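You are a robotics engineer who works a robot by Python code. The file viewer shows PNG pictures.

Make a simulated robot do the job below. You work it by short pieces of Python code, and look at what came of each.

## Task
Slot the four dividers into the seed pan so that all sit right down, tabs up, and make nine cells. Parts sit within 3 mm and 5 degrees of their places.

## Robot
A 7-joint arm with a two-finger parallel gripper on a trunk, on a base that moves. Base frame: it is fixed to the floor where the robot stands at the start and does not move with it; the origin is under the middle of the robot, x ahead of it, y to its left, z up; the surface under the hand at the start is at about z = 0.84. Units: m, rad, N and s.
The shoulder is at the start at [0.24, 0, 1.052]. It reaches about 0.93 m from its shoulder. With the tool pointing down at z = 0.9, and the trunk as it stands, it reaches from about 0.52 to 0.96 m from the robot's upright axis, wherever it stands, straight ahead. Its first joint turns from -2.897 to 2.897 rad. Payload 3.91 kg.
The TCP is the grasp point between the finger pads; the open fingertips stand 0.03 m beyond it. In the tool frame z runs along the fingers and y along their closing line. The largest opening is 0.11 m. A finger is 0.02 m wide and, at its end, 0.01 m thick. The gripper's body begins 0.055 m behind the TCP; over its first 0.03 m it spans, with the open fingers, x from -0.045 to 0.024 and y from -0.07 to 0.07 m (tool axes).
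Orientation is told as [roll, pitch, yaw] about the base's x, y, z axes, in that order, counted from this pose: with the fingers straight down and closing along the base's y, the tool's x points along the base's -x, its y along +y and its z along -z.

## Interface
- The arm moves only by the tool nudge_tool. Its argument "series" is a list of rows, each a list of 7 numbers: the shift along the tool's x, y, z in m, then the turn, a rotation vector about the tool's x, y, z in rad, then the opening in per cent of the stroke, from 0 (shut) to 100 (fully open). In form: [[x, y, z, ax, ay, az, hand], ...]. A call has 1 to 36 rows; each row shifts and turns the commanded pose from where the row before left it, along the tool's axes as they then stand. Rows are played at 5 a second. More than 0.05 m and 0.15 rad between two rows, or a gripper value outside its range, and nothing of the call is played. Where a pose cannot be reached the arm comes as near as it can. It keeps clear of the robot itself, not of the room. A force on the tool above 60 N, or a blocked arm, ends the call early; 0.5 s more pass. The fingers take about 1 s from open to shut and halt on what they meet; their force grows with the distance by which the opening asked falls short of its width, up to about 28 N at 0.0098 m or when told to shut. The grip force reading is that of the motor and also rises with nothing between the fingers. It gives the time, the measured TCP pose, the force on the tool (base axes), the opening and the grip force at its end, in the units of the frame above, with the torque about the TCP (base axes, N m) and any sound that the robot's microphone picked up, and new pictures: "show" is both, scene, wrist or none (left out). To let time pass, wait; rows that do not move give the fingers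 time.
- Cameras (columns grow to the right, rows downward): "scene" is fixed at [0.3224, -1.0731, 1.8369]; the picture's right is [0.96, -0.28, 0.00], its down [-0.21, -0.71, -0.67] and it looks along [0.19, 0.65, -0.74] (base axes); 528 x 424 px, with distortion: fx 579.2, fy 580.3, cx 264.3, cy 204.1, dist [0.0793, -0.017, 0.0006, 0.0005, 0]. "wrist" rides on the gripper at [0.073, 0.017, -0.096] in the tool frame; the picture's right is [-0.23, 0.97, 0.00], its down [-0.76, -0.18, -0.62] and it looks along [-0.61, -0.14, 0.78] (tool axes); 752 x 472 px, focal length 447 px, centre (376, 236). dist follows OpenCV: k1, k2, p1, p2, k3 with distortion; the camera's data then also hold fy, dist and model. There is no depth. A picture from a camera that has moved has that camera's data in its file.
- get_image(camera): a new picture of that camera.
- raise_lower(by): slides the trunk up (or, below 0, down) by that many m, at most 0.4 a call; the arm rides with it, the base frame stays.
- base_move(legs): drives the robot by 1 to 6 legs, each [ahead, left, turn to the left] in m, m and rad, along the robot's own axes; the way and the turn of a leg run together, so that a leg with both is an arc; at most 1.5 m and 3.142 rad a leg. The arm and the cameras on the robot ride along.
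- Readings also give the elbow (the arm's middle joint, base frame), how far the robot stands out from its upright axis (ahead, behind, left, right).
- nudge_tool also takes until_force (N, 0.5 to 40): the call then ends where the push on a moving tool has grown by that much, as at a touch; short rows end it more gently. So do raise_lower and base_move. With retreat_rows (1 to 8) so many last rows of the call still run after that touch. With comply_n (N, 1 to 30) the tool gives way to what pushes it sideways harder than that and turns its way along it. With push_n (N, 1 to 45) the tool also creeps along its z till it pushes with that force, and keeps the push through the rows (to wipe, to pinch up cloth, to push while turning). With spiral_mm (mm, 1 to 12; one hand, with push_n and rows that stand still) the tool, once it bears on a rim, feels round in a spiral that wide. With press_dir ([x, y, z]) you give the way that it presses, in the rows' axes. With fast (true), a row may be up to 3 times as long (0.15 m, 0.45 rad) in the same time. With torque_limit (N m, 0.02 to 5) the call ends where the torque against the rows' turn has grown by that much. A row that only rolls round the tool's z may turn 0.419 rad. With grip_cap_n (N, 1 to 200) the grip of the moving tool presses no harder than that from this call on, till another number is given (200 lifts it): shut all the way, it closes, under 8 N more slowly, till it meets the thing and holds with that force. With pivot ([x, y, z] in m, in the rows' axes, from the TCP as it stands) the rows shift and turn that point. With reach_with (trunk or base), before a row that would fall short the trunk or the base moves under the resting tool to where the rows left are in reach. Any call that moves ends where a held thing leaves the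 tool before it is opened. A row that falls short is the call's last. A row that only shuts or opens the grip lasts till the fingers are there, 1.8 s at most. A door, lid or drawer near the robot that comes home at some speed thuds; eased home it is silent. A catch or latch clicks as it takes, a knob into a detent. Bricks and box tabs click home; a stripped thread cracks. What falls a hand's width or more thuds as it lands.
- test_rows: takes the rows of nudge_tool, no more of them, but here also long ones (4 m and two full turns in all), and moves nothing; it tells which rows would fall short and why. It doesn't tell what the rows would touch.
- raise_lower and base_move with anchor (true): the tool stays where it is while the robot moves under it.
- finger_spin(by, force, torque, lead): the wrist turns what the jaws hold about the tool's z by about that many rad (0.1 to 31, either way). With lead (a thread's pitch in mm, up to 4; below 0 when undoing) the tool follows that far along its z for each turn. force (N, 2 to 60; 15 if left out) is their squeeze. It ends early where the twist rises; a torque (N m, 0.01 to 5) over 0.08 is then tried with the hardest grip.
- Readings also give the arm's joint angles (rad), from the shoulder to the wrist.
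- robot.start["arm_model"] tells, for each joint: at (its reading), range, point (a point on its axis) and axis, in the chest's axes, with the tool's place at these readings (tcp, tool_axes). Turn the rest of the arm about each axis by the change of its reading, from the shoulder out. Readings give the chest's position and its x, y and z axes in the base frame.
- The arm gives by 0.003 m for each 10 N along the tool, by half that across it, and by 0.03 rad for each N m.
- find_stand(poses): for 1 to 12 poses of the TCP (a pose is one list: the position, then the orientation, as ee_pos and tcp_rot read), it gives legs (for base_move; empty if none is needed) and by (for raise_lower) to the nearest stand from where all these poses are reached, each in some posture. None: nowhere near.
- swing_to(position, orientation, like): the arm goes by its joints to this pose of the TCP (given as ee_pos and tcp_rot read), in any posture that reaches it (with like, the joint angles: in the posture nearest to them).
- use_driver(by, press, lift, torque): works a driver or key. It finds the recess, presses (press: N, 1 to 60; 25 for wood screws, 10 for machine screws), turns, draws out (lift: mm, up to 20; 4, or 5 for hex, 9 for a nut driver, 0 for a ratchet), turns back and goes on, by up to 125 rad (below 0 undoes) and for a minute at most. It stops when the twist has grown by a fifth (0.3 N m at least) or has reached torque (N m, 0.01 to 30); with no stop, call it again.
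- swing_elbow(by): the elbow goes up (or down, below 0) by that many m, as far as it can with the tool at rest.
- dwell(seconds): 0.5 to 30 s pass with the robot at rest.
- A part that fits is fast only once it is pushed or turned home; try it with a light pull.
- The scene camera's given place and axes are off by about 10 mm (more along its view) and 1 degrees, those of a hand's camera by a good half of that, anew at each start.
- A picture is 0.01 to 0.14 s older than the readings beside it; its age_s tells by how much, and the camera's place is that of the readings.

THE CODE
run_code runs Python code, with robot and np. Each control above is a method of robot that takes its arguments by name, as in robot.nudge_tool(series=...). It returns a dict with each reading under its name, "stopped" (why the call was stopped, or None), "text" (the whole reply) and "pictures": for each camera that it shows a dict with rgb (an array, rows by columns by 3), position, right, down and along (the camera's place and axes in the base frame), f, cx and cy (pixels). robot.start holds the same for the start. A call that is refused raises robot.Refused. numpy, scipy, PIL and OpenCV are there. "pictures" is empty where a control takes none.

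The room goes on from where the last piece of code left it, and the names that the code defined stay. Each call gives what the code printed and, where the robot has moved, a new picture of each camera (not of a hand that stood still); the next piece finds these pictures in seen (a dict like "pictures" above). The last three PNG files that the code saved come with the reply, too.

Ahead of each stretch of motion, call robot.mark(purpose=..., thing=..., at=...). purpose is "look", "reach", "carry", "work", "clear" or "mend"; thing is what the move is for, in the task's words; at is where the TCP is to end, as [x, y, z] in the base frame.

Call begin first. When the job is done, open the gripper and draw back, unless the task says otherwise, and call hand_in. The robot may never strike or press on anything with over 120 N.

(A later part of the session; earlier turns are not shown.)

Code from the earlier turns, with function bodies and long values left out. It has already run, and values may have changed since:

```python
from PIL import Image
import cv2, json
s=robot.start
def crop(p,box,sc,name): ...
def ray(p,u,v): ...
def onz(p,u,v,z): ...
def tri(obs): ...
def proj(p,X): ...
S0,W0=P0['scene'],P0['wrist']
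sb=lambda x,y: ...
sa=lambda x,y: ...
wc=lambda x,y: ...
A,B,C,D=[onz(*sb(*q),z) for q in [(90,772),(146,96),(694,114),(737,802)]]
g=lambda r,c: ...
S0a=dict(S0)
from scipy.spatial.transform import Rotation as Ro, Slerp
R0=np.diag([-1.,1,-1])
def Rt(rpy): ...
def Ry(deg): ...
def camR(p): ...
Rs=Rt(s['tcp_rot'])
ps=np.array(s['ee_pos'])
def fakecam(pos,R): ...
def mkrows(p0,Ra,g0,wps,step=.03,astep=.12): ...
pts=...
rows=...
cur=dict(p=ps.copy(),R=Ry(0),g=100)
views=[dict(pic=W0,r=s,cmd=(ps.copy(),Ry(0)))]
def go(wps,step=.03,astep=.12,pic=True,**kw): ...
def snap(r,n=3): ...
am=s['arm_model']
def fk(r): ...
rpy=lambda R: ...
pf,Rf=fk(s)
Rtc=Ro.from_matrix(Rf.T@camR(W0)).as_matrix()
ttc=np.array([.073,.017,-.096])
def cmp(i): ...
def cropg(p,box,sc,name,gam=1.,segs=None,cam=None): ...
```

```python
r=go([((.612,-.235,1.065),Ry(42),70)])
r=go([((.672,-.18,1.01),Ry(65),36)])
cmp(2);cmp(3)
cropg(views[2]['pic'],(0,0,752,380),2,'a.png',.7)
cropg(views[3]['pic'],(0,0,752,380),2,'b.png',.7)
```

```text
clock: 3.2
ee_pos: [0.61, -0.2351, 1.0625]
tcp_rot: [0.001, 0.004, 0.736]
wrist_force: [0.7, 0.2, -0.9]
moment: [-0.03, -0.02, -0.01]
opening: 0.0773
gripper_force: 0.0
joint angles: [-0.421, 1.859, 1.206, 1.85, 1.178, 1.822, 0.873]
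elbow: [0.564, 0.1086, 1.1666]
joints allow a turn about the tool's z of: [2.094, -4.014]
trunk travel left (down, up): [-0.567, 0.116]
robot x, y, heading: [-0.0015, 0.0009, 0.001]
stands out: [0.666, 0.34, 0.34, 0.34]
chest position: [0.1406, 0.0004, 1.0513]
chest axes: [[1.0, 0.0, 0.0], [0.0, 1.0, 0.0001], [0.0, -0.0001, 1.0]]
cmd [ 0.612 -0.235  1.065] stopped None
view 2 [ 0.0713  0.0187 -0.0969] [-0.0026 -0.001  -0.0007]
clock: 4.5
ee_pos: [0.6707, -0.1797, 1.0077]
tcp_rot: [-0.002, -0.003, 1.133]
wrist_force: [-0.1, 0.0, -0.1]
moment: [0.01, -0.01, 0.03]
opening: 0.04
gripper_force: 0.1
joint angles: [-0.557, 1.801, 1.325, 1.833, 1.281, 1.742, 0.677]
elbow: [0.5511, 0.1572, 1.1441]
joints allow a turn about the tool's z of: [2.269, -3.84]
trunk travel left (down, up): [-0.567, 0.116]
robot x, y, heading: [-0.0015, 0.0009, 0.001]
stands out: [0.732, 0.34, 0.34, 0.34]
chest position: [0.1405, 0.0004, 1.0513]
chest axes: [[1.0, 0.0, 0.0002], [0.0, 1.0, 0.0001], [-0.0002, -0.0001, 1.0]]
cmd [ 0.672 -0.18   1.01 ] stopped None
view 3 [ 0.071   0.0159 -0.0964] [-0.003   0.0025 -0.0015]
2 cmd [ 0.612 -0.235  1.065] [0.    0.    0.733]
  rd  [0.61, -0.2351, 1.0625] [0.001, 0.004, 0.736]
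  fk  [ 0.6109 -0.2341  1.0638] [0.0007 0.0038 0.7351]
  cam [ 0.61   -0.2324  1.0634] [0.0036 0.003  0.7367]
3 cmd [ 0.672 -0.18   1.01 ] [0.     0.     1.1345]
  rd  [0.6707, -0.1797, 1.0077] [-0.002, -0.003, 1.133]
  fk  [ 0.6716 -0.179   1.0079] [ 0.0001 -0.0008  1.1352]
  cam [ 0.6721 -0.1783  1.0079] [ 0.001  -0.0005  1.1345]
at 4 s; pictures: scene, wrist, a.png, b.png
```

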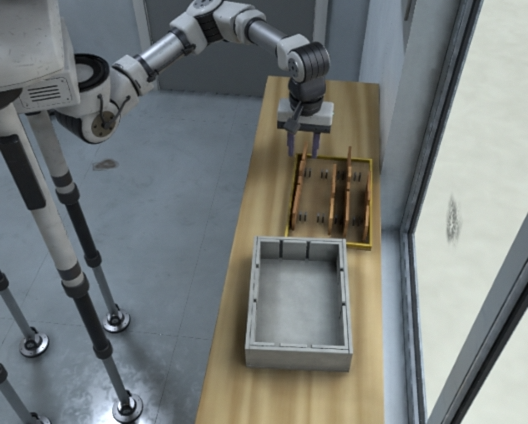

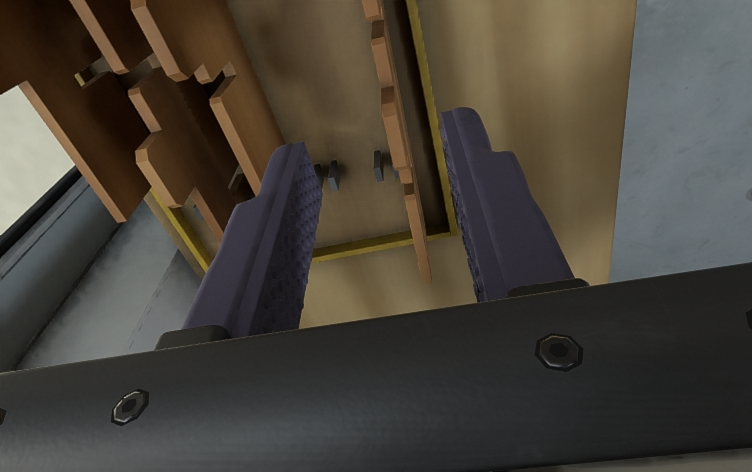

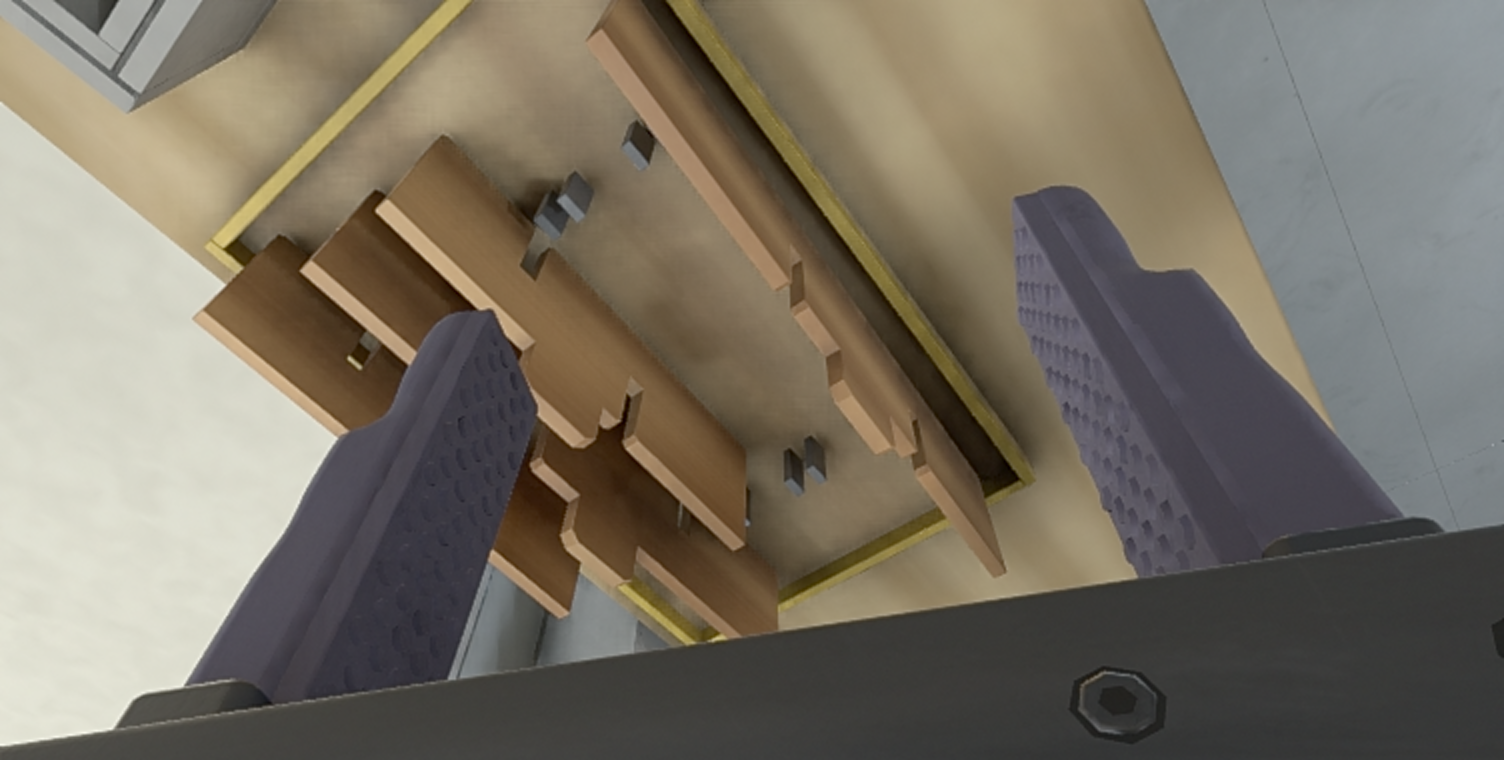

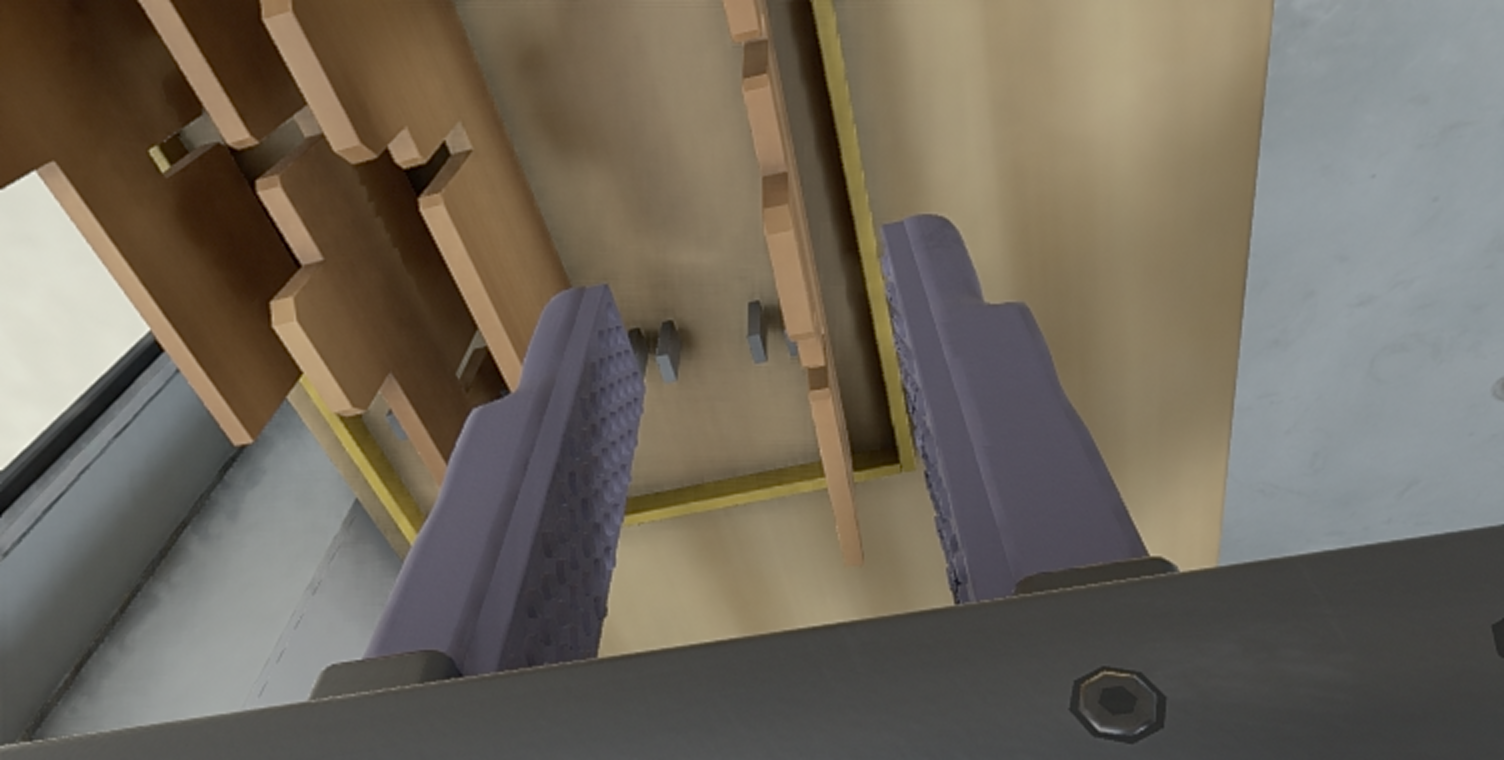

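```python
from scipy.optimize import least_squares
views[0]['scene']=S0a
Q=dict(hx=0,hy=0,hz=0,ha=0,hb=0,hc=0, sx=0,sy=0,sz=0,sa=0,sb=0,sc=0,
 px=.5624,py=-.4837,pa=np.radians(71),z0=.83,ph=.07,Lu=.1295,Lv=.0955,w=.008,g=.006,dz=.0,tf=.006,v1=-.0386,v2=.0186,u1=-.028,u2=.052,sw=.008,ch=.002,
 zb=.833,h=.062,th=.006,LL=.118,LS=.0836,tw=.018,tH=.022,tc=.004,nw=.008,nc=.002,bc=.003,nd=.031,
 x1=.6643,y1=-.1882,a1=np.radians(64.5),x2=.7192,y2=-.2538,a2=np.radians(66.5),x3=.7635,y3=-.236,a3=np.radians(66.7),x4=.7858,y4=-.2943,a4=np.radians(64.5))
def toolpose0(i):
    v=views[i]
    if 'tp' not in v:
        r=v['r'];pf,Rf=fk(r);Rc=camR(v['pic'])@Rtc.T;pc=v['pic']['position']-Rc@ttc
        v['tp']=(.6*pf+.2*pc+.2*np.array(r['ee_pos']),Ro.from_matrix(np.array([Rf,Rc,Rt(r['tcp_rot'])])).mean(weights=[.6,.2,.2]).as_matrix())
    return v['tp']
def vk(i): return [f'e{i}_{k}' for k in range(6)]
def toolpose(q,i):
    p,R=toolpose0(i);e=np.array([q.get(k,0) for k in vk(i)])
    return p+e[:3],Ro.from_rotvec(e[3:]).as_matrix()@R
def camat(q,p,R):
    M=R@Ro.from_rotvec([q['ha'],q['hb'],q['hc']]).as_matrix()@Rtc
    return dict(position=p+R@(ttc+[q['hx'],q['hy'],q['hz']]),right=M[:,0],down=M[:,1],along=M[:,2],f=446.8+q.get('df',0),cx=375.5,cy=235.5)
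RS=Ro.from_matrix(camR(S0)).as_matrix()
def cam(q,i):
    if i=='S':
        M=Ro.from_rotvec([q['sa'],q['sb'],q['sc']]).as_matrix()@RS
        return dict(position=S0['position']+[q['sx'],q['sy'],q['sz']],right=M[:,0],down=M[:,1],along=M[:,2],f=S0['f'],fy=S0['fy'],cx=S0['cx']-.5,cy=S0['cy']-.5,dist=S0['dist'])
    return camat(q,*toolpose(q,i))
def Rz(a): return np.array([[np.cos(a),-np.sin(a),0],[np.sin(a),np.cos(a),0],[0,0,1.]])
def dpt(q,k,s_,t,z): return np.array([q[f'x{k}'],q[f'y{k}'],q['zb']])+Rz(q[f'a{k}'])@[s_,t,z]
def ppt(q,u,v,z): return np.array([q['px'],q['py'],q['z0']])+Rz(q['pa'])@[u,-v,z]
HL=lambda q,k:q['LL'] if k in(1,3) else q['LS']
TC=lambda q,k:(q['u1']+q['u2'])/2 if k in(1,3) else (q['v1']+q['v2'])/2
def top(k,e,t): return lambda q:dpt(q,k,e*HL(q,k),t*q['th']/2,q['h'])
def tabb(k,e,t): return lambda q:dpt(q,k,TC(q,k)+e*q['tw'],t*q['th']/2,q['h'])
def tabt(k,e,t): return lambda q:dpt(q,k,TC(q,k)+e*(q['tw']-q['tc']),t*q['th']/2,q['h']+q['tH'])
def bot(k,e,t): return lambda q:dpt(q,k,e*(HL(q,k)-q['bc']),t*q['th']/2,0)
def pc_(a,b,z): return lambda q:ppt(q,a*q['Lu'],b*q['Lv'],z*q['ph'])
man=[]
def add(i,x0,y0,sc,L):
    for f,x,y in L: man.append((i,f,np.array([x0+x/sc-.5,y0+y/sc-.5])))
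add(1,380,95,6,[(top(1,-1,1),88,235),(top(1,-1,-1),67,270),(top(1,1,-1),1520,978),(tabb(1,-1,1),860,612),(tabb(1,-1,-1),836,645),(tabt(1,-1,1),928,728),(tabt(1,-1,-1),905,760),(tabt(1,1,1),1080,795),(tabt(1,1,-1),1052,826),(bot(1,-1,1),88,48),(tabb(1,1,1),1058,710)])
add(1,290,165,6,[(top(2,-1,1),330,293),(top(2,-1,-1),313,326),(top(2,1,1),1357,694),(top(2,1,-1),1335,722),(bot(2,-1,1),362,74),(top(3,-1,1),226,461),(top(3,-1,-1),211,493),(top(4,-1,1),57,630),(top(4,-1,-1),46,658),(tabb(2,-1,1),714,444),(tabb(2,1,1),910,520),(tabt(2,1,-1),885,645),(tabb(4,1,1),588,832),(tabb(4,-1,1),410,765),(tabb(3,-1,1),927,718),(tabb(3,1,1),1103,785)])
add(2,0,0,2,[(top(1,-1,1),600,29),(top(1,-1,-1),587,41),(top(1,1,1),1006,572),(top(1,1,-1),997,577),(top(2,-1,1),386,199),(top(2,-1,-1),375,209),(top(2,1,1),746,544),(top(2,1,-1),735,550),(top(3,-1,1),311,261),(top(3,-1,-1),300,271),(top(4,-1,1),203,309),(top(4,-1,-1),193,319),(top(4,1,1),571,611),(top(4,1,-1),560,617),(pc_(1,1,1),130,112),(pc_(1,1,0),243,50)])
add(3,0,0,2,[(top(1,1,1),863,560),(top(1,1,-1),845,564),(top(4,1,1),252,442),(top(4,1,-1),236,446),(tabb(4,1,1),54,163),(tabb(3,1,1),391,374),(tabt(1,-1,1),789,206),(tabt(1,-1,-1),764,210)])
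add(1,0,0,4,[(pc_(1,1,1),1053,888)])
add(0,160,80,2.5,[(pc_(-1,-1,1),42,157),(pc_(1,-1,1),868,238),(pc_(-1,1,1),118,574),(pc_(-1,-1,0),113,67),(pc_(1,-1,0),828,141)])
add('S',230,220,6,[(pc_(-1,-1,1),90,772),(pc_(1,-1,1),146,96),(pc_(1,1,1),694,114),(pc_(-1,1,1),737,802),(pc_(-1,-1,0),97,880),(pc_(-1,1,0),714,911)])
add('S',270,130,8,[(top(1,-1,0),192,668),(top(1,1,0),293,92),(top(2,-1,0),490,708),(top(2,1,0),520,278),(top(3,-1,0),618,720),(top(3,1,0),641,132),(top(4,-1,0),770,765),(top(4,1,0),797,328)])
def prior(k):
    if k in('hx','hy','hz'): return 0,.004
    if k in('ha','hb','hc'): return 0,.008
    if k in('sx','sy','sz'): return 0,.012
    if k in('sa','sb','sc'): return 0,.015
    if k=='df': return 0,2.
    if k[0]=='e' and '_' in k: return 0,(.0005 if int(k[-1])<3 else .0012)
    return None
def solve(q,keys,resf):
    x0=np.array([q.get(k,0.) for k in keys]);pr=[prior(k) or (q.get(k,0.),.02) for k in keys]
    m=np.array([p[0] for p in pr]);sd=np.array([p[1] for p in pr])
    def f(x):
        qq=dict(q);qq.update(zip(keys,x));return np.r_[resf(qq),(x-m)/sd]
    o=least_squares(f,x0,x_scale=sd,loss='soft_l1',f_scale=2.,max_nfev=25)
    qq=dict(q);qq.update(zip(keys,o.x));cov=np.linalg.inv(o.jac.T@o.jac)
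    return qq,dict(zip(keys,np.sqrt(np.diag(cov))))
def resman(q):
    cs={i:cam(q,i) for i in set(m[0] for m in man)}
    return np.concatenate([(proj(cs[i],f(q))[0]-uv)/.5 for i,f,uv in man])
KH='hx hy hz ha hb hc'.split();KS='sx sy sz sa sb sc'.split();KD=[f'{a}{k}' for k in(1,2,3,4) for a in 'xya']
keys=KH+KS+KD+'px py pa z0 ph Lu Lv zb h th LL LS tw tH tc u1 v1'.split()+sum([vk(i) for i in range(4)],[])
Q,sd=solve(Q,keys,resman)
def show(q,sd,skip=True): print('; '.join(f'{k}={q[k]:.4f}±{sd[k]:.4f}' for k in sd if not(skip and k[0]=='e')))
show(Q,sd);print(np.std(resman(Q))*.5,np.abs(resman(Q)).max()*.5)
```

```text
hx=-0.0071±0.0015; hy=-0.0079±0.0020; hz=0.0015±0.0038; ha=0.0024±0.0028; hb=-0.0042±0.0024; hc=-0.0009±0.0046; sx=0.0004±0.0062; sy=-0.0115±0.0068; sz=0.0062±0.0069; sa=0.0187±0.0048; sb=-0.0029±0.0050; sc=-0.0051±0.0045; x1=0.6779±0.0019; y1=-0.1715±0.0015; a1=1.1232±0.0047; x2=0.7329±0.0023; y2=-0.2392±0.0019; a2=1.1550±0.0049; x3=0.7777±0.0026; y3=-0.2213±0.0020; a3=1.1587±0.0051; x4=0.8003±0.0027; y4=-0.2820±0.0022; a4=1.1186±0.0051; px=0.5707±0.0022; py=-0.4761±0.0024; pa=1.2334±0.0046; z0=0.8380±0.0043; ph=0.0690±0.0007; Lu=0.1310±0.0007; Lv=0.0957±0.0006; zb=0.8438±0.0044; h=0.0609±0.0009; th=0.0054±0.0001; LL=0.1219±0.0009; LS=0.0863±0.0006; tw=0.0168±0.0002; tH=0.0213±0.0005; tc=0.0033±0.0004; u1=-0.0287±0.0006; v1=-0.0385±0.0005
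0.6706089370341919 3.4987893501514833
at 4 s; pictures: none, as the robot has not moved
```

```python
rr=resman(Q).reshape(-1,2)*.5
for m,e in zip(man,rr):
    if np.abs(e).max()>1.2: print(m[0],m[2],e)
def tile(L,name,cols=3):
    ims=[]
    for p,box,sc,g,*rest in L:
        cropg(p,box,sc,'/tmp/t.png',g,*rest);ims.append(Image.open('/tmp/t.png').copy())
    w=max(i.width for i in ims);h=max(i.height for i in ims);o=Image.new('RGB',(w*cols,h*((len(ims)+cols-1)//cols)))
    for k,i in enumerate(ims): o.paste(i,(w*(k%cols),h*(k//cols)))
    o.save(name)
L=[]
for sgn in(-1,1):
  for i in (1,2,3):
    op=views[i]['r']['opening'];c0=camat(Q,np.zeros(3),np.eye(3))
    y=sgn*op/2;sg=[([.01,y,.03],[-.01,y,.03]),([.01,y,.03],[.01,y,0]),([-.01,y,.03],[-.01,y,0])]
    uv=proj(c0,np.array([0,y,.03]))[0].round().astype(int);box=(uv[0]-50,uv[1]-50,uv[0]+50,uv[1]+50);print(i,sgn,op,box)
    L.append((views[i]['pic'],box,5,.6,sg,c0))
tile(L,'a.png')
```

```text
1 [534.1667 215.8333] [-1.2756 -1.8186]
1 [530.3333 221.1667] [-2.0455 -2.1283]
1 [387.5    303.1667] [1.2885 0.2675]
2 [498. 288.] [-1.3264  0.3789]
2 [285. 305.] [0.0585 1.3088]
3 [195.  186.5] [-0.19   -1.8536]
3 [394.  102.5] [-0.0009  2.7742]
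3 [381.5 104.5] [-0.2712  3.4988]
1 -1 0.1103 (np.int64(181), np.int64(135), np.int64(281), np.int64(235))
2 -1 0.0773 (np.int64(228), np.int64(125), np.int64(328), np.int64(225))
3 -1 0.04 (np.int64(284), np.int64(113), np.int64(384), np.int64(213))
1 1 0.1103 (np.int64(531), np.int64(62), np.int64(631), np.int64(162))
2 1 0.0773 (np.int64(473), np.int64(74), np.int64(573), np.int64(174))
3 1 0.04 (np.int64(410), np.int64(87), np.int64(510), np.int64(187))
at 4 s; pictures: t.png, a.png
```

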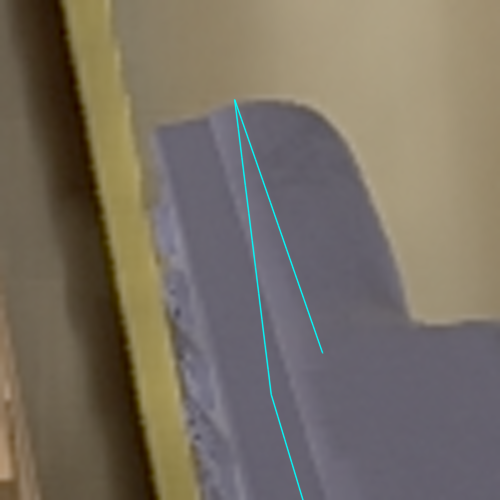

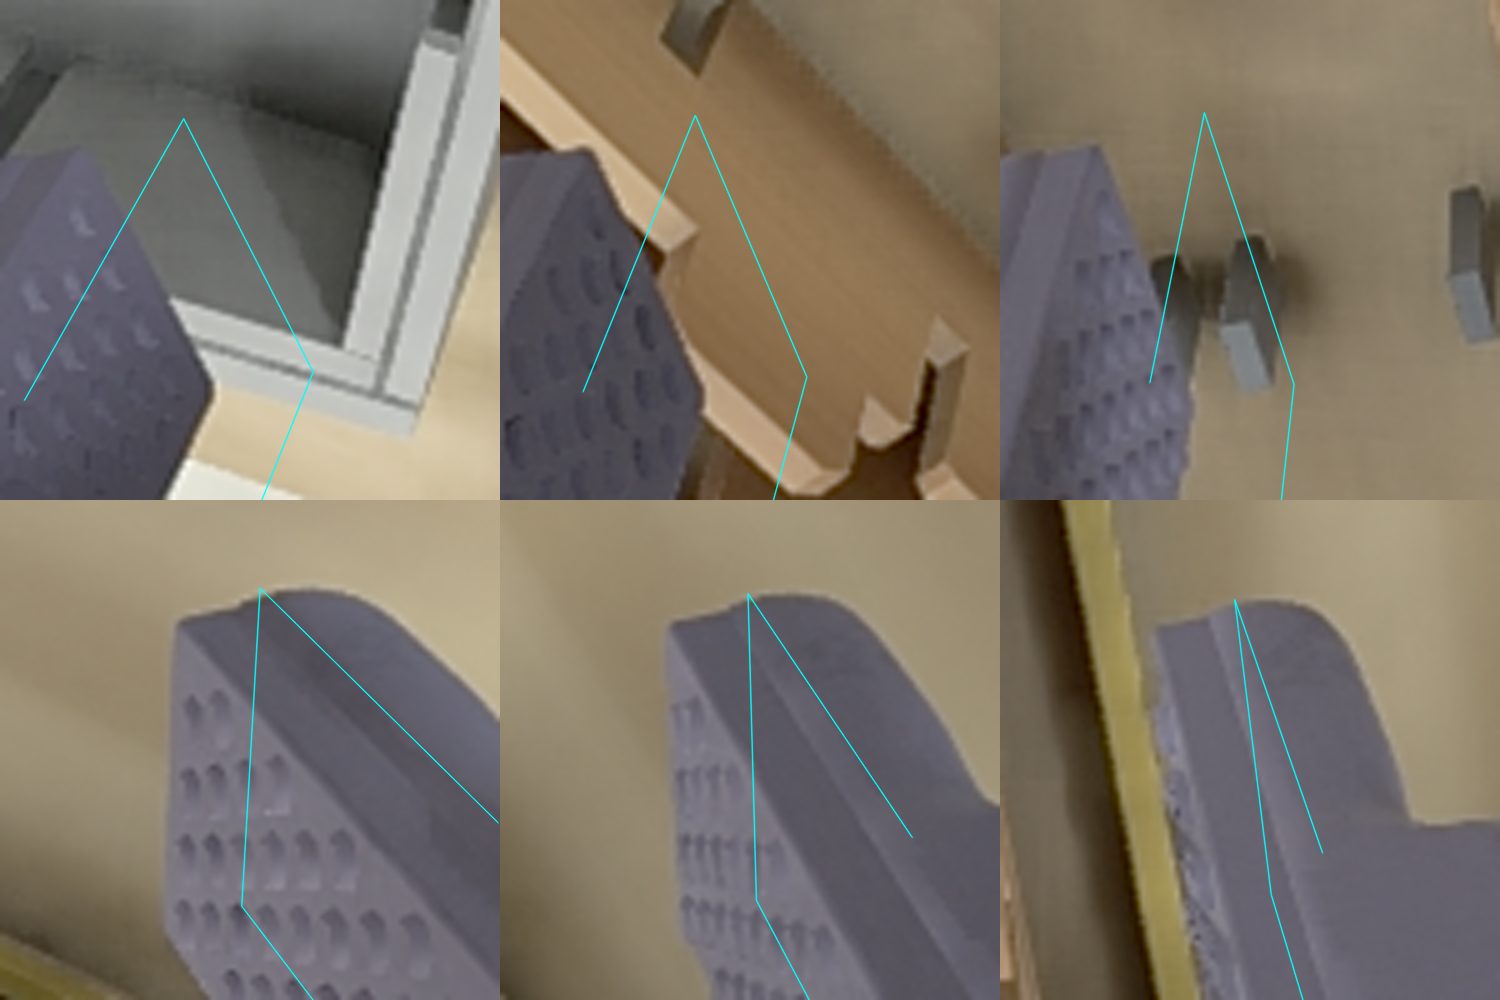

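```python
fing=[(.1103,-1,1,181+80/5,135+147/5),(.1103,-1,-1,181+216/5,135+392/5),(.0773,-1,1,228+90/5,125+146/5),(.0773,-1,-1,228+206/5,125+398/5),(.04,-1,1,284+100/5,113+144/5),
(.1103,1,1,531+176/5,62+122/5),(.1103,1,-1,531+164/5,62+431/5),(.0773,1,1,473+166/5,74+125/5),(.0773,1,-1,473+179/5,74+426/5),(.04,1,1,410+154/5,87+129/5)]
Q.update(fz=.03,fw=.01,fo=0.)
_pr=prior
def prior(k):
    return {'fz':(.03,.001),'fw':(.01,.0005),'fo':(0,.0005)}.get(k) or _pr(k)
def resfing(q):
    c0=camat(q,np.zeros(3),np.eye(3))
    return np.concatenate([(proj(c0,np.array([a*q['fw'],sg*(op/2+q['fo']),q['fz']]))[0]-[u-.5,v-.5])/.5 for op,sg,a,u,v in fing])
man=[m for m,e in zip(man,rr) if np.abs(e).max()<1.5]
KF=['fz','fw','fo']
Q,sd=solve(Q,keys+KF,lambda q:np.r_[resman(q),resfing(q)])
show(Q,sd,False);print(np.std(resman(Q))*.5,resfing(Q)*.5)
UP={1:(1,1),2:(0,1),3:(1,0),4:(0,0)}
def notches(q,k): return (q['u1'],q['u2']) if k in(1,3) else (q['v1'],q['v2'])
def outline(q,k):
    L=HL(q,k);h=q['h'];n=notches(q,k);w=q['nw']/2;c=q['nc'];b=q['bc'];tc=TC(q,k);tw=q['tw'];T=h+q['tH'];d=q['nd']
    P=[(-L,b),(-L,h)]
    def nu(x): return [(x-w-c,h),(x-w,h-c),(x-w,h-d),(x+w,h-d),(x+w,h-c),(x+w+c,h)]
    def nd(x): return [(x+w+c,0),(x+w,c),(x+w,d),(x-w,d),(x-w,c),(x-w-c,0)]
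    if UP[k][0]:P+=nu(n[0])
    P+=[(tc-tw,h),(tc-tw,T-q['tc']),(tc-tw+q['tc'],T),(tc+tw-q['tc'],T),(tc+tw,T-q['tc']),(tc+tw,h)]
    if UP[k][1]:P+=nu(n[1])
    P+=[(L,h),(L,b),(L-b,0)]
    if not UP[k][1]:P+=nd(n[1])
    if not UP[k][0]:P+=nd(n[0])
    P+=[(-L+b,0)]
    return np.array(P)
def dsegs(q,k,T=None):
    P=outline(q,k);N=np.roll(P,-1,0);o=[]
    for t in(1,-1):
        tt=np.full(len(P),t*q['th']/2);o.append(np.stack([np.c_[P[:,0],tt,P[:,1]],np.c_[N[:,0],tt,N[:,1]]],1))
    o.append(np.stack([o[0][:,0],o[1][:,0]],1))
    o=np.concatenate(o)
    p,R=T if T is not None else (np.array([q[f'x{k}'],q[f'y{k}'],q['zb']]),Rz(q[f'a{k}']))
    return o@R.T+p
def psegs(q,T=None):
    o=[];H=q['ph'];Lu,Lv,w,g=q['Lu'],q['Lv'],q['w'],q['g'];sw=q['sw']/2;c=q['ch'];Hl=H-q['dz'];tf=q['tf']
    for a in(-1,1):
        o+=[((a*Lu,-Lv,H),(a*Lu,Lv,H)),((-Lu,a*Lv,H),(Lu,a*Lv,H))]
        for b in(-1,1): o+=[((a*Lu,b*Lv,0),(a*Lu,b*Lv,H))]
        for ax in(0,1):
            La,Lb=(Lu,Lv) if ax==0 else (Lv,Lu);n=(q['v1'],q['v2']) if ax==0 else (q['u1'],q['u2'])
            F=(lambda x,y,z:(x,y,z)) if ax==0 else (lambda x,y,z:(y,x,z))
            xi=a*(La-w-g);xo=a*(La-w);e=Lb-w-g
            for y0,y1 in((-e,n[0]-sw-c),(n[0]+sw+c,n[1]-sw-c),(n[1]+sw+c,e)): o+=[(F(xi,y0,Hl),F(xi,y1,Hl))]
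            for y in n:
                for b in(-1,1):
                    o+=[(F(xi,y+b*sw,tf),F(xi,y+b*sw,Hl-c)),(F(xi,y+b*sw,Hl-c),F(xo,y+b*sw,Hl-c)),(F(xi,y+b*(sw+c),Hl),F(xo,y+b*(sw+c),Hl))]
    p,R=T if T is not None else (np.array([q['px'],q['py'],q['z0']]),Rz(q['pa']))
    return (np.array(o)*[1,-1,1])@R.T+p
allsegs=lambda q:np.concatenate([psegs(q)]+[dsegs(q,k) for k in(1,2,3,4)])
cropg(W0,(160,80,520,340),4,'a.png',.8,allsegs(Q),cam(Q,0))
cropg(views[1]['pic'],(0,0,340,230),4,'c.png',.8,allsegs(Q),cam(Q,1))
cropg(views[1]['pic'],(290,90,640,325),4,'b.png',.6,allsegs(Q),cam(Q,1))
```

```text
hx=-0.0074±0.0004; hy=-0.0015±0.0004; hz=0.0028±0.0011; ha=0.0081±0.0021; hb=-0.0028±0.0020; hc=-0.0031±0.0014; sx=0.0046±0.0051; sy=0.0020±0.0045; sz=0.0031±0.0055; sa=0.0149±0.0045; sb=-0.0006±0.0049; sc=-0.0015±0.0022; x1=0.6732±0.0007; y1=-0.1689±0.0007; a1=1.1274±0.0018; x2=0.7281±0.0009; y2=-0.2354±0.0006; a2=1.1590±0.0025; x3=0.7721±0.0011; y3=-0.2184±0.0007; a3=1.1628±0.0035; x4=0.7950±0.0011; y4=-0.2779±0.0006; a4=1.1240±0.0028; px=0.5683±0.0007; py=-0.4704±0.0009; pa=1.2376±0.0020; z0=0.8408±0.0017; ph=0.0680±0.0006; Lu=0.1296±0.0004; Lv=0.0950±0.0004; zb=0.8460±0.0019; h=0.0603±0.0008; th=0.0053±0.0001; LL=0.1198±0.0005; LS=0.0852±0.0003; tw=0.0162±0.0002; tH=0.0222±0.0006; tc=0.0040±0.0005; u1=-0.0275±0.0006; v1=-0.0381±0.0005; e0_0=-0.0002±0.0005; e0_1=0.0001±0.0005; e0_2=-0.0002±0.0005; e0_3=0.0003±0.0012; e0_4=0.0007±0.0012; e0_5=0.0001±0.0011; e1_0=0.0000±0.0004; e1_1=-0.0003±0.0004; e1_2=-0.0002±0.0004; e1_3=-0.0010±0.0012; e1_4=0.0001±0.0011; e1_5=0.0009±0.0011; e2_0=0.0004±0.0004; e2_1=-0.0005±0.0004; e2_2=-0.0001±0.0004; e2_3=-0.0004±0.0011; e2_4=-0.0005±0.0011; e2_5=-0.0010±0.0011; e3_0=-0.0002±0.0004; e3_1=0.0008±0.0005; e3_2=0.0004±0.0004; e3_3=0.0012±0.0013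; e3_4=0.0003±0.0012; e3_5=-0.0003±0.0011; fz=0.0299±0.0010; fw=0.0098±0.0001; fo=0.0008±0.0002
0.4009679565620877 [ 0.2338 -0.104  -0.1616  0.0792  0.1703 -0.2364  0.3232  0.1598 -0.4115
  0.0405  0.2099 -0.051   0.3344  0.083  -0.2525  0.1149  0.1112 -0.3308
 -0.4699  0.1692]
at 4 s; pictures: a.png, c.png, b.png
```

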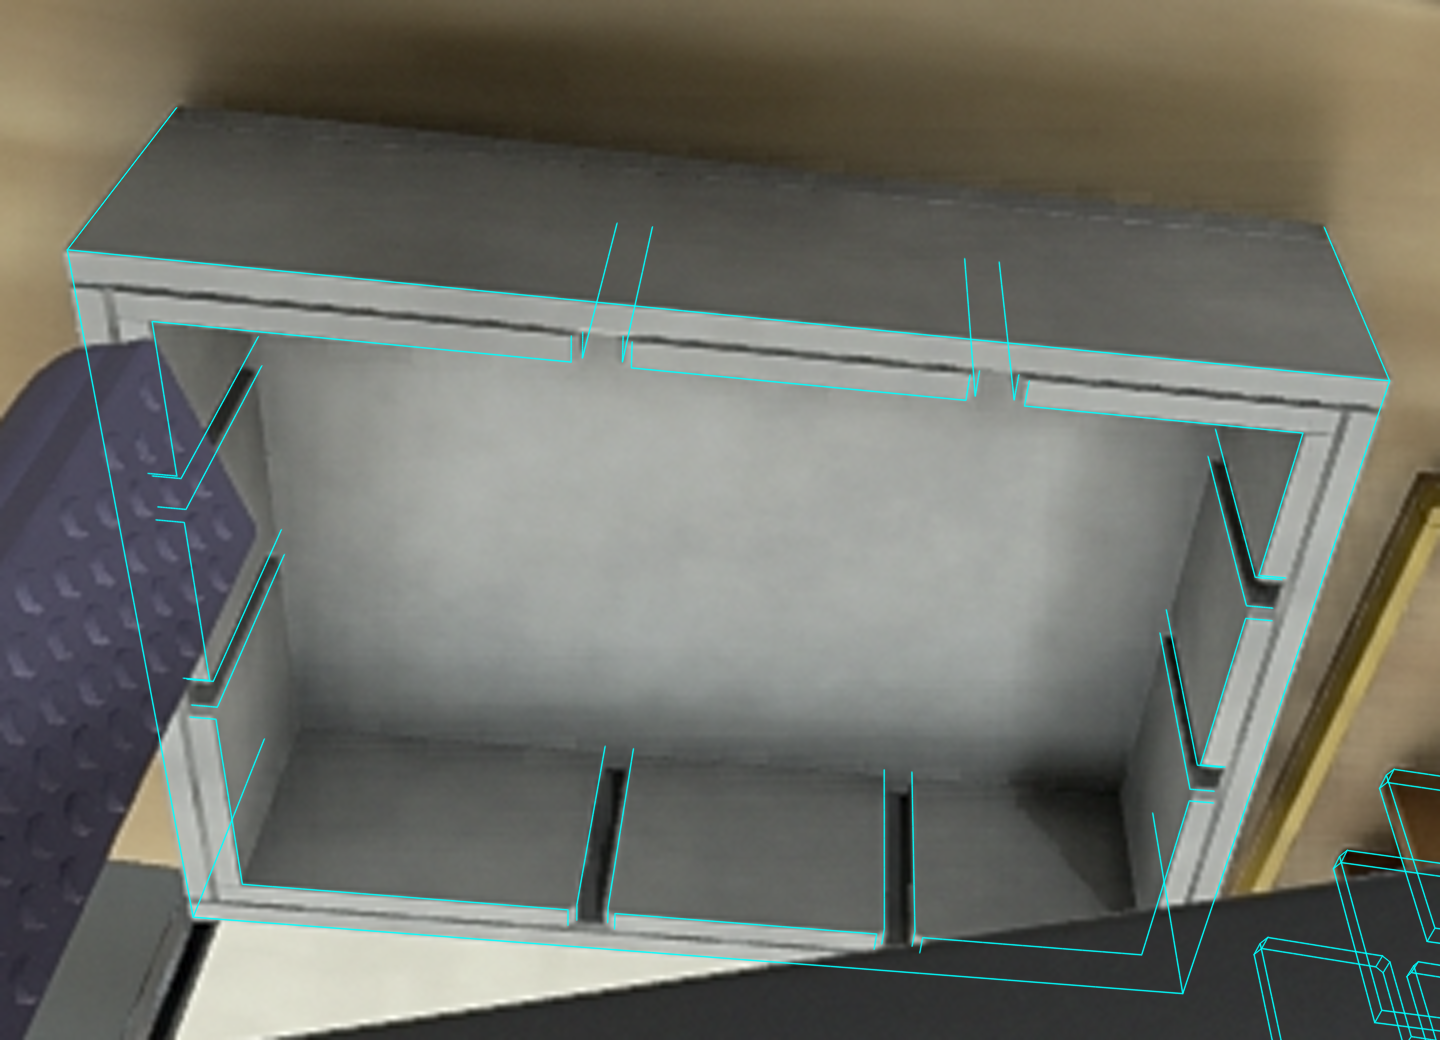

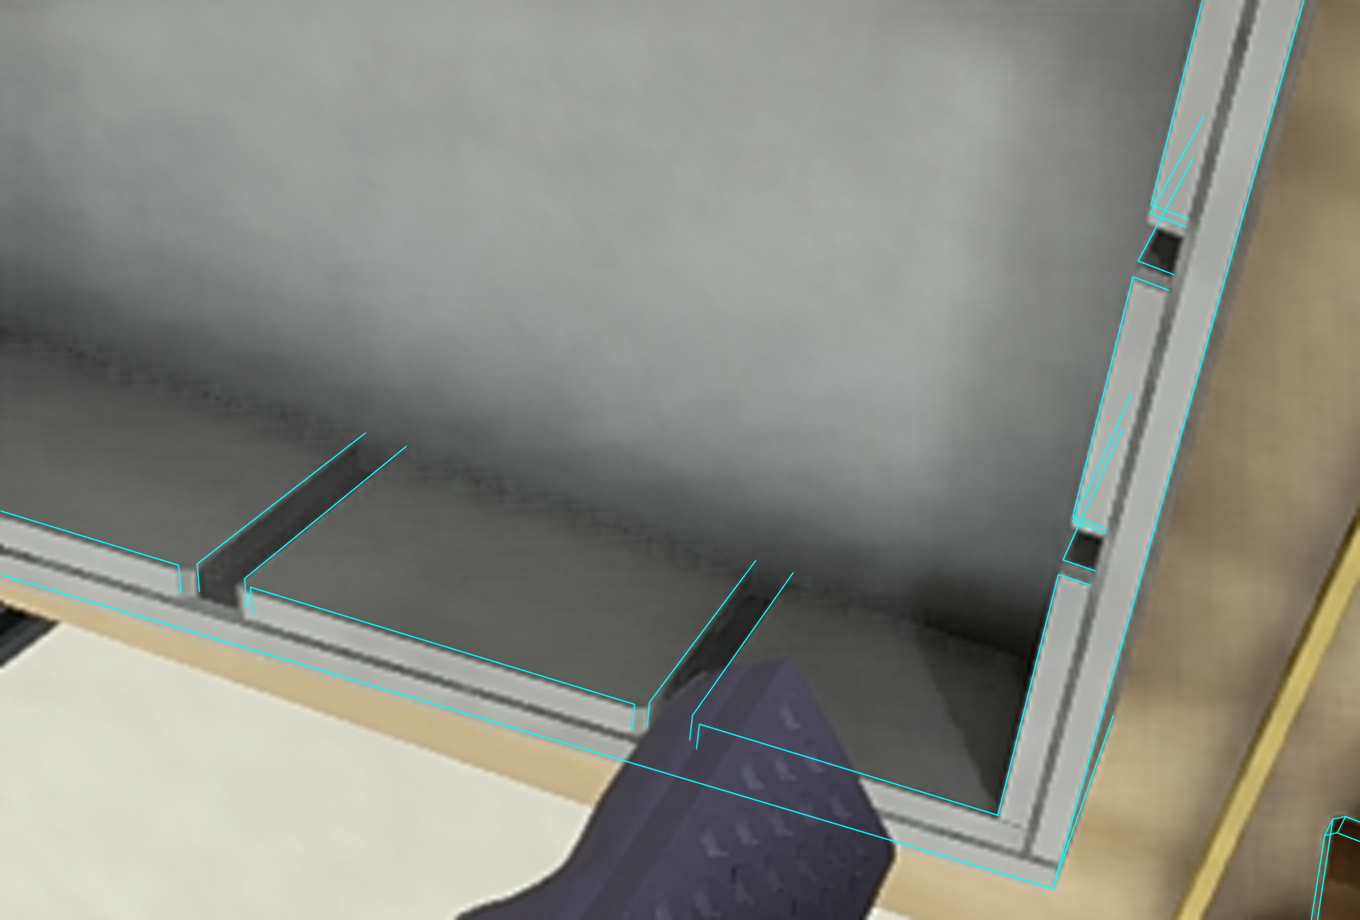

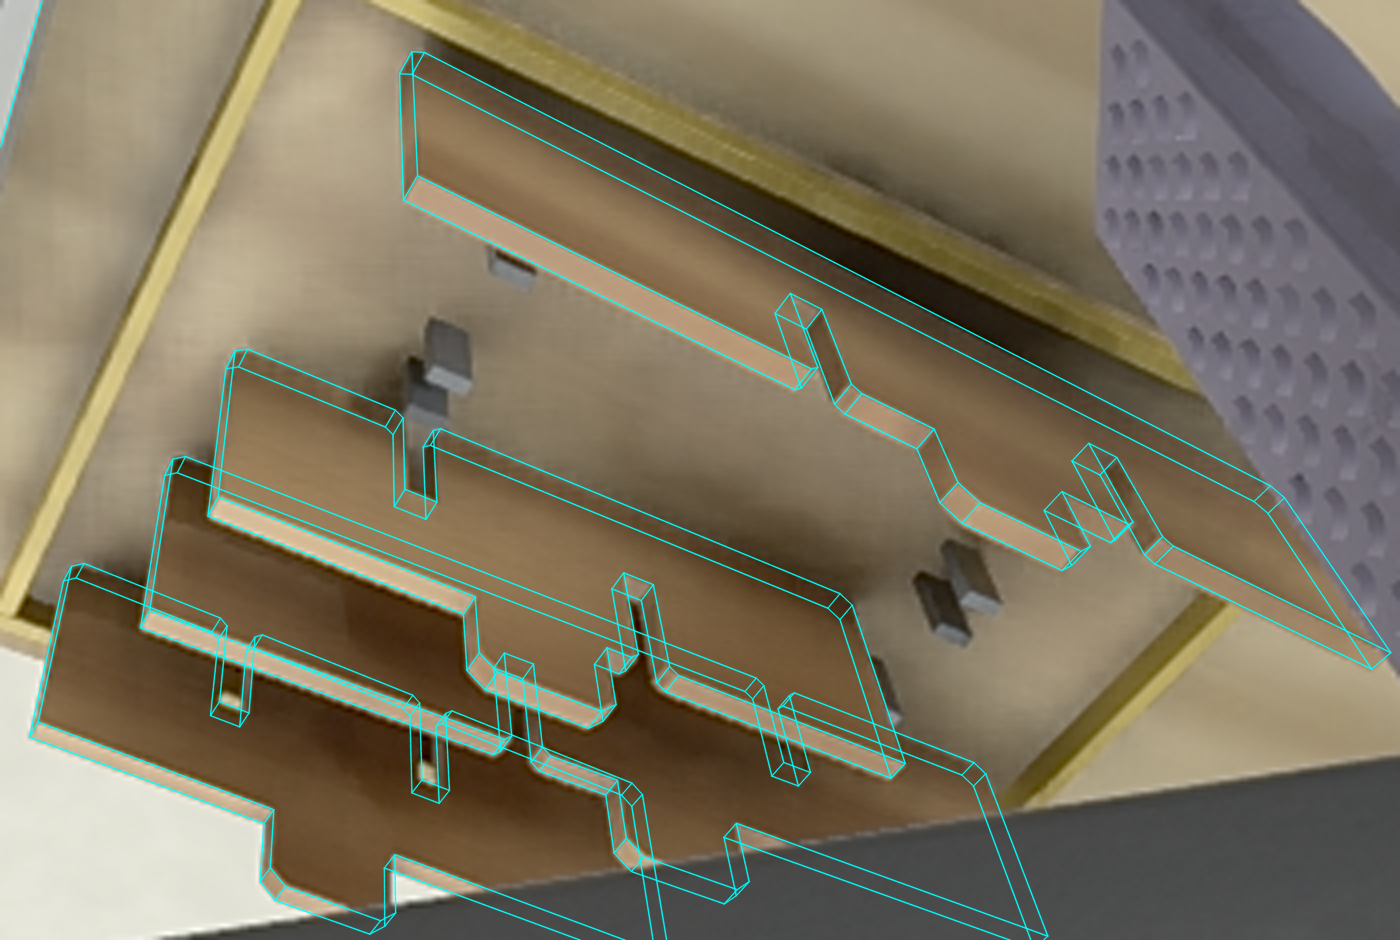

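```python
from scipy.ndimage import map_coordinates, gaussian_filter
def inpoly(P,x,y):
    c=np.zeros(x.shape,bool)
    for (a,b),(d,e) in zip(P,np.roll(P,-1,0)):
        if b!=e: c^=((b>y)!=(e>y))&(x<(d-a)*(y-b)/(e-b)+a)
    return c
# object state per view: pan key suffix, and per divider 'r'(rack) 'h'(held) 'p'(pan)
def panT(q,n=''): return np.array([q['px'+n],q['py'+n],q['z0']]),Rz(q['pa'+n])
def seatT(q,k,n=''):
    p,R=panT(q,n)
    if k in(1,3): return p+R@[0,-q['v1' if k==1 else 'v2'],q['tf']],R
    return p+R@[q['u2' if k==2 else 'u1'],0,q['tf']],R@Rz(-np.pi/2)
def heldT(q,k):   # divider in tool frame
    R=Ro.from_rotvec([q[f'ga{k}'],q[f'gb{k}'],q[f'gc{k}']]).as_matrix()@R0
    return np.array([q[f'gx{k}'],q[f'gy{k}'],q[f'gz{k}']])-R@[TC(q,k),0,q['h']],R
def objT(q,i,k):
    st,n=state[i]
    if k==0: return panT(q,n)
    c=st[k-1]
    if c=='r': return np.array([q[f'x{k}'],q[f'y{k}'],q['zb']]),Rz(q[f'a{k}'])
    if c=='p':
        p,R=seatT(q,k,n);return p+R@[q.get(f'ds{k}',0),q.get(f'dt{k}',0),q.get(f'dh{k}',0)],R
    p,R=toolpose(q,i if not isinstance(i,str) else int(i[1:]));a,B=heldT(q,k);return p+R@a,R@B
def segs(q,i,k): return psegs(q,objT(q,i,0)) if k==0 else dsegs(q,k,objT(q,i,k))
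def vsegs(q,i): return np.concatenate([segs(q,i,k) for k in range(5)])
def CAM(q,i): return cam(q,'S' if isinstance(i,str) else i)
def PIC(i): return views[int(i[1:])]['scene'] if isinstance(i,str) else views[i]['pic']
def inside(q,i,X):
    o=np.zeros(len(X),bool);e=1e-4
    for k in range(5):
        p,R=objT(q,i,k);Y=(X-p)@R
        if k==0:
            u,v,z=Y[:,0],-Y[:,1],Y[:,2]
            m=(abs(u)<q['Lu']-e)&(abs(v)<q['Lv']-e)&(z<q['ph']-e)
            inn=(abs(u)<q['Lu']-q['w']+e)&(abs(v)<q['Lv']-q['w']+e)&(z>q['tf']-e)
            hw=q['sw']/2+e+np.maximum(0,z-(q['ph']-q['dz']-q['ch']))
            fr=((abs(u)<q['Lu']-q['w']-q['g']+e)&(abs(v)<q['Lv']-q['w']-q['g']+e))|(z>q['ph']-q['dz']-e)|(abs(u-q['u1'])<hw)|(abs(u-q['u2'])<hw)|(abs(v-q['v1'])<hw)|(abs(v-q['v2'])<hw)
            o|=m&~(inn&fr)
        else:
            m=np.where(abs(Y[:,1])<q['th']/2-2e-5)[0];o[m]|=inpoly(outline(q,k),Y[m,0],Y[m,2])
    return o
def gmask(i):
    a=np.asarray(PIC(i)['rgb'],float)
    if isinstance(i,str): return views[int(i[1:])].get('smask',np.zeros(a.shape[:2],bool))
    a=gaussian_filter(a,(1,1,0));m=((a[...,2]>a[...,1]*1.12+1)&(a[...,0]>a[...,1]*.98)).astype(np.uint8)
    m=cv2.morphologyEx(m,cv2.MORPH_OPEN,np.ones((3,3)));m=cv2.morphologyEx(m,cv2.MORPH_CLOSE,np.ones((9,9)))
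    cv2.fillPoly(m,[np.array([(0,362),(752,252),(752,472),(0,472)])],1)
    return cv2.dilate(m,np.ones((9,9)))>0
def vis(q,i,sp=3.):
    c=CAM(q,i);Sg=vsegs(q,i);idx=[];tt=[]
    for j,(a,b) in enumerate(Sg):
        d=max(.1,np.linalg.norm((a+b)/2-c['position']));n=int(np.linalg.norm(np.cross(b-a,((a+b)/2-c['position'])/d))/d*c['f']/sp)
        if n<1: continue
        idx+=[j]*n;tt+=list((np.arange(n)+.5)/n)
    idx=np.array(idx);tt=np.array(tt);X=Sg[idx,0]+(Sg[idx,1]-Sg[idx,0])*tt[:,None]
    uv=proj(c,X);m=gmask(i);H,W=m.shape
    ok=((X-c['position'])@c['along']>.03)&(uv[:,0]>4)&(uv[:,0]<W-5)&(uv[:,1]>4)&(uv[:,1]<H-5)
    ok[ok]=~m[uv[ok,1].round().astype(int),uv[ok,0].round().astype(int)]
    idx,tt,X,uv=idx[ok],tt[ok],X[ok],uv[ok]
    d=c['position']-X;d/=np.linalg.norm(d,axis=1)[:,None];st=np.r_[np.arange(.0006,.01,.0006),np.arange(.01,.2,.0015)]
    ok=~inside(q,i,(X[:,None]+d[:,None]*st[None,:,None]).reshape(-1,3)).reshape(len(X),-1).any(1)
    idx,tt,X,uv=idx[ok],tt[ok],X[ok],uv[ok]
    e=Sg[idx,1]-Sg[idx,0];e/=np.linalg.norm(e,axis=1)[:,None];t=proj(c,X+1e-4*e)-uv;t/=np.linalg.norm(t,axis=1)[:,None]
    return idx,tt,uv,np.c_[-t[:,1],t[:,0]]
def detect(q,i,rad=2.,thr=5.,sep=2.5):
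    idx,tt,uv,nn=vis(q,i);a=np.asarray(PIC(i)['rgb'],float)
    D_=uv[:,None]-uv[None];dn=np.abs((D_*nn[:,None]).sum(2));dl=np.linalg.norm(D_,axis=2)
    near=((idx[:,None]!=idx[None])&(np.abs(nn@nn.T)>.9)&(dn<sep)&(dn>.05)&(dl<sep+1.2)).any(1)
    o=np.arange(-rad-.5,rad+.51,.1);tg=np.c_[nn[:,1],-nn[:,0]]
    P=uv[:,None,None]+nn[:,None,None]*o[None,:,None,None]+tg[:,None,None]*np.array([-1,0,1.])[None,None,:,None]
    pr=np.stack([map_coordinates(a[...,ch],[P[...,1],P[...,0]],order=3).mean(2) for ch in range(3)],-1)
    g=np.linalg.norm(pr[:,10:]-pr[:,:-10],axis=2)/3**.5;oo=o[5:-5];j=g.argmax(1)
    ok=(g.max(1)>thr)&(j>0)&(j<len(oo)-1)&~near
    return idx[ok],tt[ok],(uv+nn*oo[j][:,None])[ok],nn[ok]
def resedge(q,E,sig=.6):
    o=[]
    for i,(idx,tt,uv,nn) in E.items():
        Sg=vsegs(q,i);X=Sg[idx,0]+(Sg[idx,1]-Sg[idx,0])*tt[:,None]
        o.append(((proj(CAM(q,i),X)-uv)*nn).sum(1)/(sig*(1.5 if isinstance(i,str) else 1)))
    r=np.concatenate(o);return r/(1+(r/1.0)**2)**.35
def over(q,i,box,sc,name,gam=.7):
    cropg(PIC(i),box,sc,name,gam);a=np.array(Image.open(name));idx,tt,uv,nn=vis(q,i,2.)
    for p in (uv+.5-box[:2])*sc-.5: cv2.circle(a,tuple(int(x) for x in np.round(p*16)),18,(0,255,255),-1,cv2.LINE_AA,4)
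    Image.fromarray(a).save(name)
state={i:('rrrr','') for i in(0,1,2,3,'S0')}
Q.update(tf=.012,sw=.007,nw=.007,h=.058,zb=.848,nd=.029)
KP='z0 ph Lu Lv g dz v1 v2 u1 u2 sw ch'.split();KV='zb h th LL LS tw tH tc nw nc nd'.split()
keys=KH+KS+KD+KF+['px','py','pa','df']+KP+KV+sum([vk(i) for i in range(4)],[])
import time;t0=time.time()
for rad in(2.5,1.5,1.2):
    E={i:detect(Q,i,rad) for i in state}
    Q,sd=solve(Q,keys,lambda q:np.r_[resedge(q,E),resfing(q)])
    print({i:len(e[0]) for i,e in E.items()},resedge(Q,E).std()*.6,time.time()-t0)
show(Q,sd,False)
over(Q,0,(160,80,520,340),4,'a.png');over(Q,1,(0,0,400,280),4,'b.png');over(Q,3,(0,0,480,300),3,'c.png')
```

```text
{0: 532, 1: 845, 2: 836, 3: 730, 'S0': 196} 0.22317897455165953 2.9778759479522705
{0: 541, 1: 853, 2: 840, 3: 745, 'S0': 304} 0.18102218196792894 5.051822900772095
{0: 536, 1: 847, 2: 838, 3: 743, 'S0': 298} 0.1698603785071641 7.109544038772583
hx=-0.0072±0.0003; hy=-0.0013±0.0002; hz=0.0025±0.0011; ha=0.0086±0.0008; hb=-0.0030±0.0009; hc=-0.0028±0.0011; sx=0.0054±0.0045; sy=0.0063±0.0034; sz=-0.0006±0.0039; sa=0.0144±0.0035; sb=-0.0000±0.0046; sc=-0.0030±0.0016; x1=0.6735±0.0005; y1=-0.1686±0.0005; a1=1.1248±0.0013; x2=0.7283±0.0006; y2=-0.2352±0.0004; a2=1.1554±0.0014; x3=0.7724±0.0007; y3=-0.2183±0.0005; a3=1.1587±0.0014; x4=0.7952±0.0008; y4=-0.2781±0.0004; a4=1.1227±0.0016; fz=0.0299±0.0010; fw=0.0098±0.0001; fo=0.0008±0.0002; px=0.5682±0.0005; py=-0.4704±0.0005; pa=1.2381±0.0013; df=0.9279±0.6602; z0=0.8434±0.0142; ph=0.0667±0.0142; Lu=0.1296±0.0003; Lv=0.0947±0.0002; g=0.0058±0.0001; dz=-0.0000±0.0001; v1=-0.0379±0.0002; v2=0.0180±0.0001; u1=-0.0278±0.0001; u2=0.0520±0.0002; sw=0.0072±0.0001; ch=0.0020±0.0001; zb=0.8468±0.0013; h=0.0593±0.0002; th=0.0059±0.0000; LL=0.1200±0.0004; LS=0.0853±0.0003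; tw=0.0159±0.0001; tH=0.0219±0.0001; tc=0.0039±0.0001; nw=0.0073±0.0001; nc=0.0019±0.0001; nd=0.0303±0.0002; e0_0=0.0004±0.0005; e0_1=0.0000±0.0004; e0_2=-0.0002±0.0004; e0_3=0.0004±0.0009; e0_4=-0.0000±0.0010; e0_5=-0.0002±0.0008; e1_0=-0.0008±0.0003; e1_1=-0.0001±0.0003; e1_2=0.0005±0.0003; e1_3=-0.0004±0.0008; e1_4=0.0006±0.0009; e1_5=0.0002±0.0007; e2_0=0.0001±0.0003; e2_1=-0.0004±0.0003; e2_2=-0.0000±0.0003; e2_3=0.0001±0.0008; e2_4=-0.0000±0.0008; e2_5=-0.0016±0.0008; e3_0=0.0001±0.0004; e3_1=0.0005±0.0004; e3_2=-0.0002±0.0003; e3_3=0.0003±0.0009; e3_4=-0.0009±0.0008; e3_5=0.0012±0.0008
at 4 s; pictures: a.png, b.png, c.png
```

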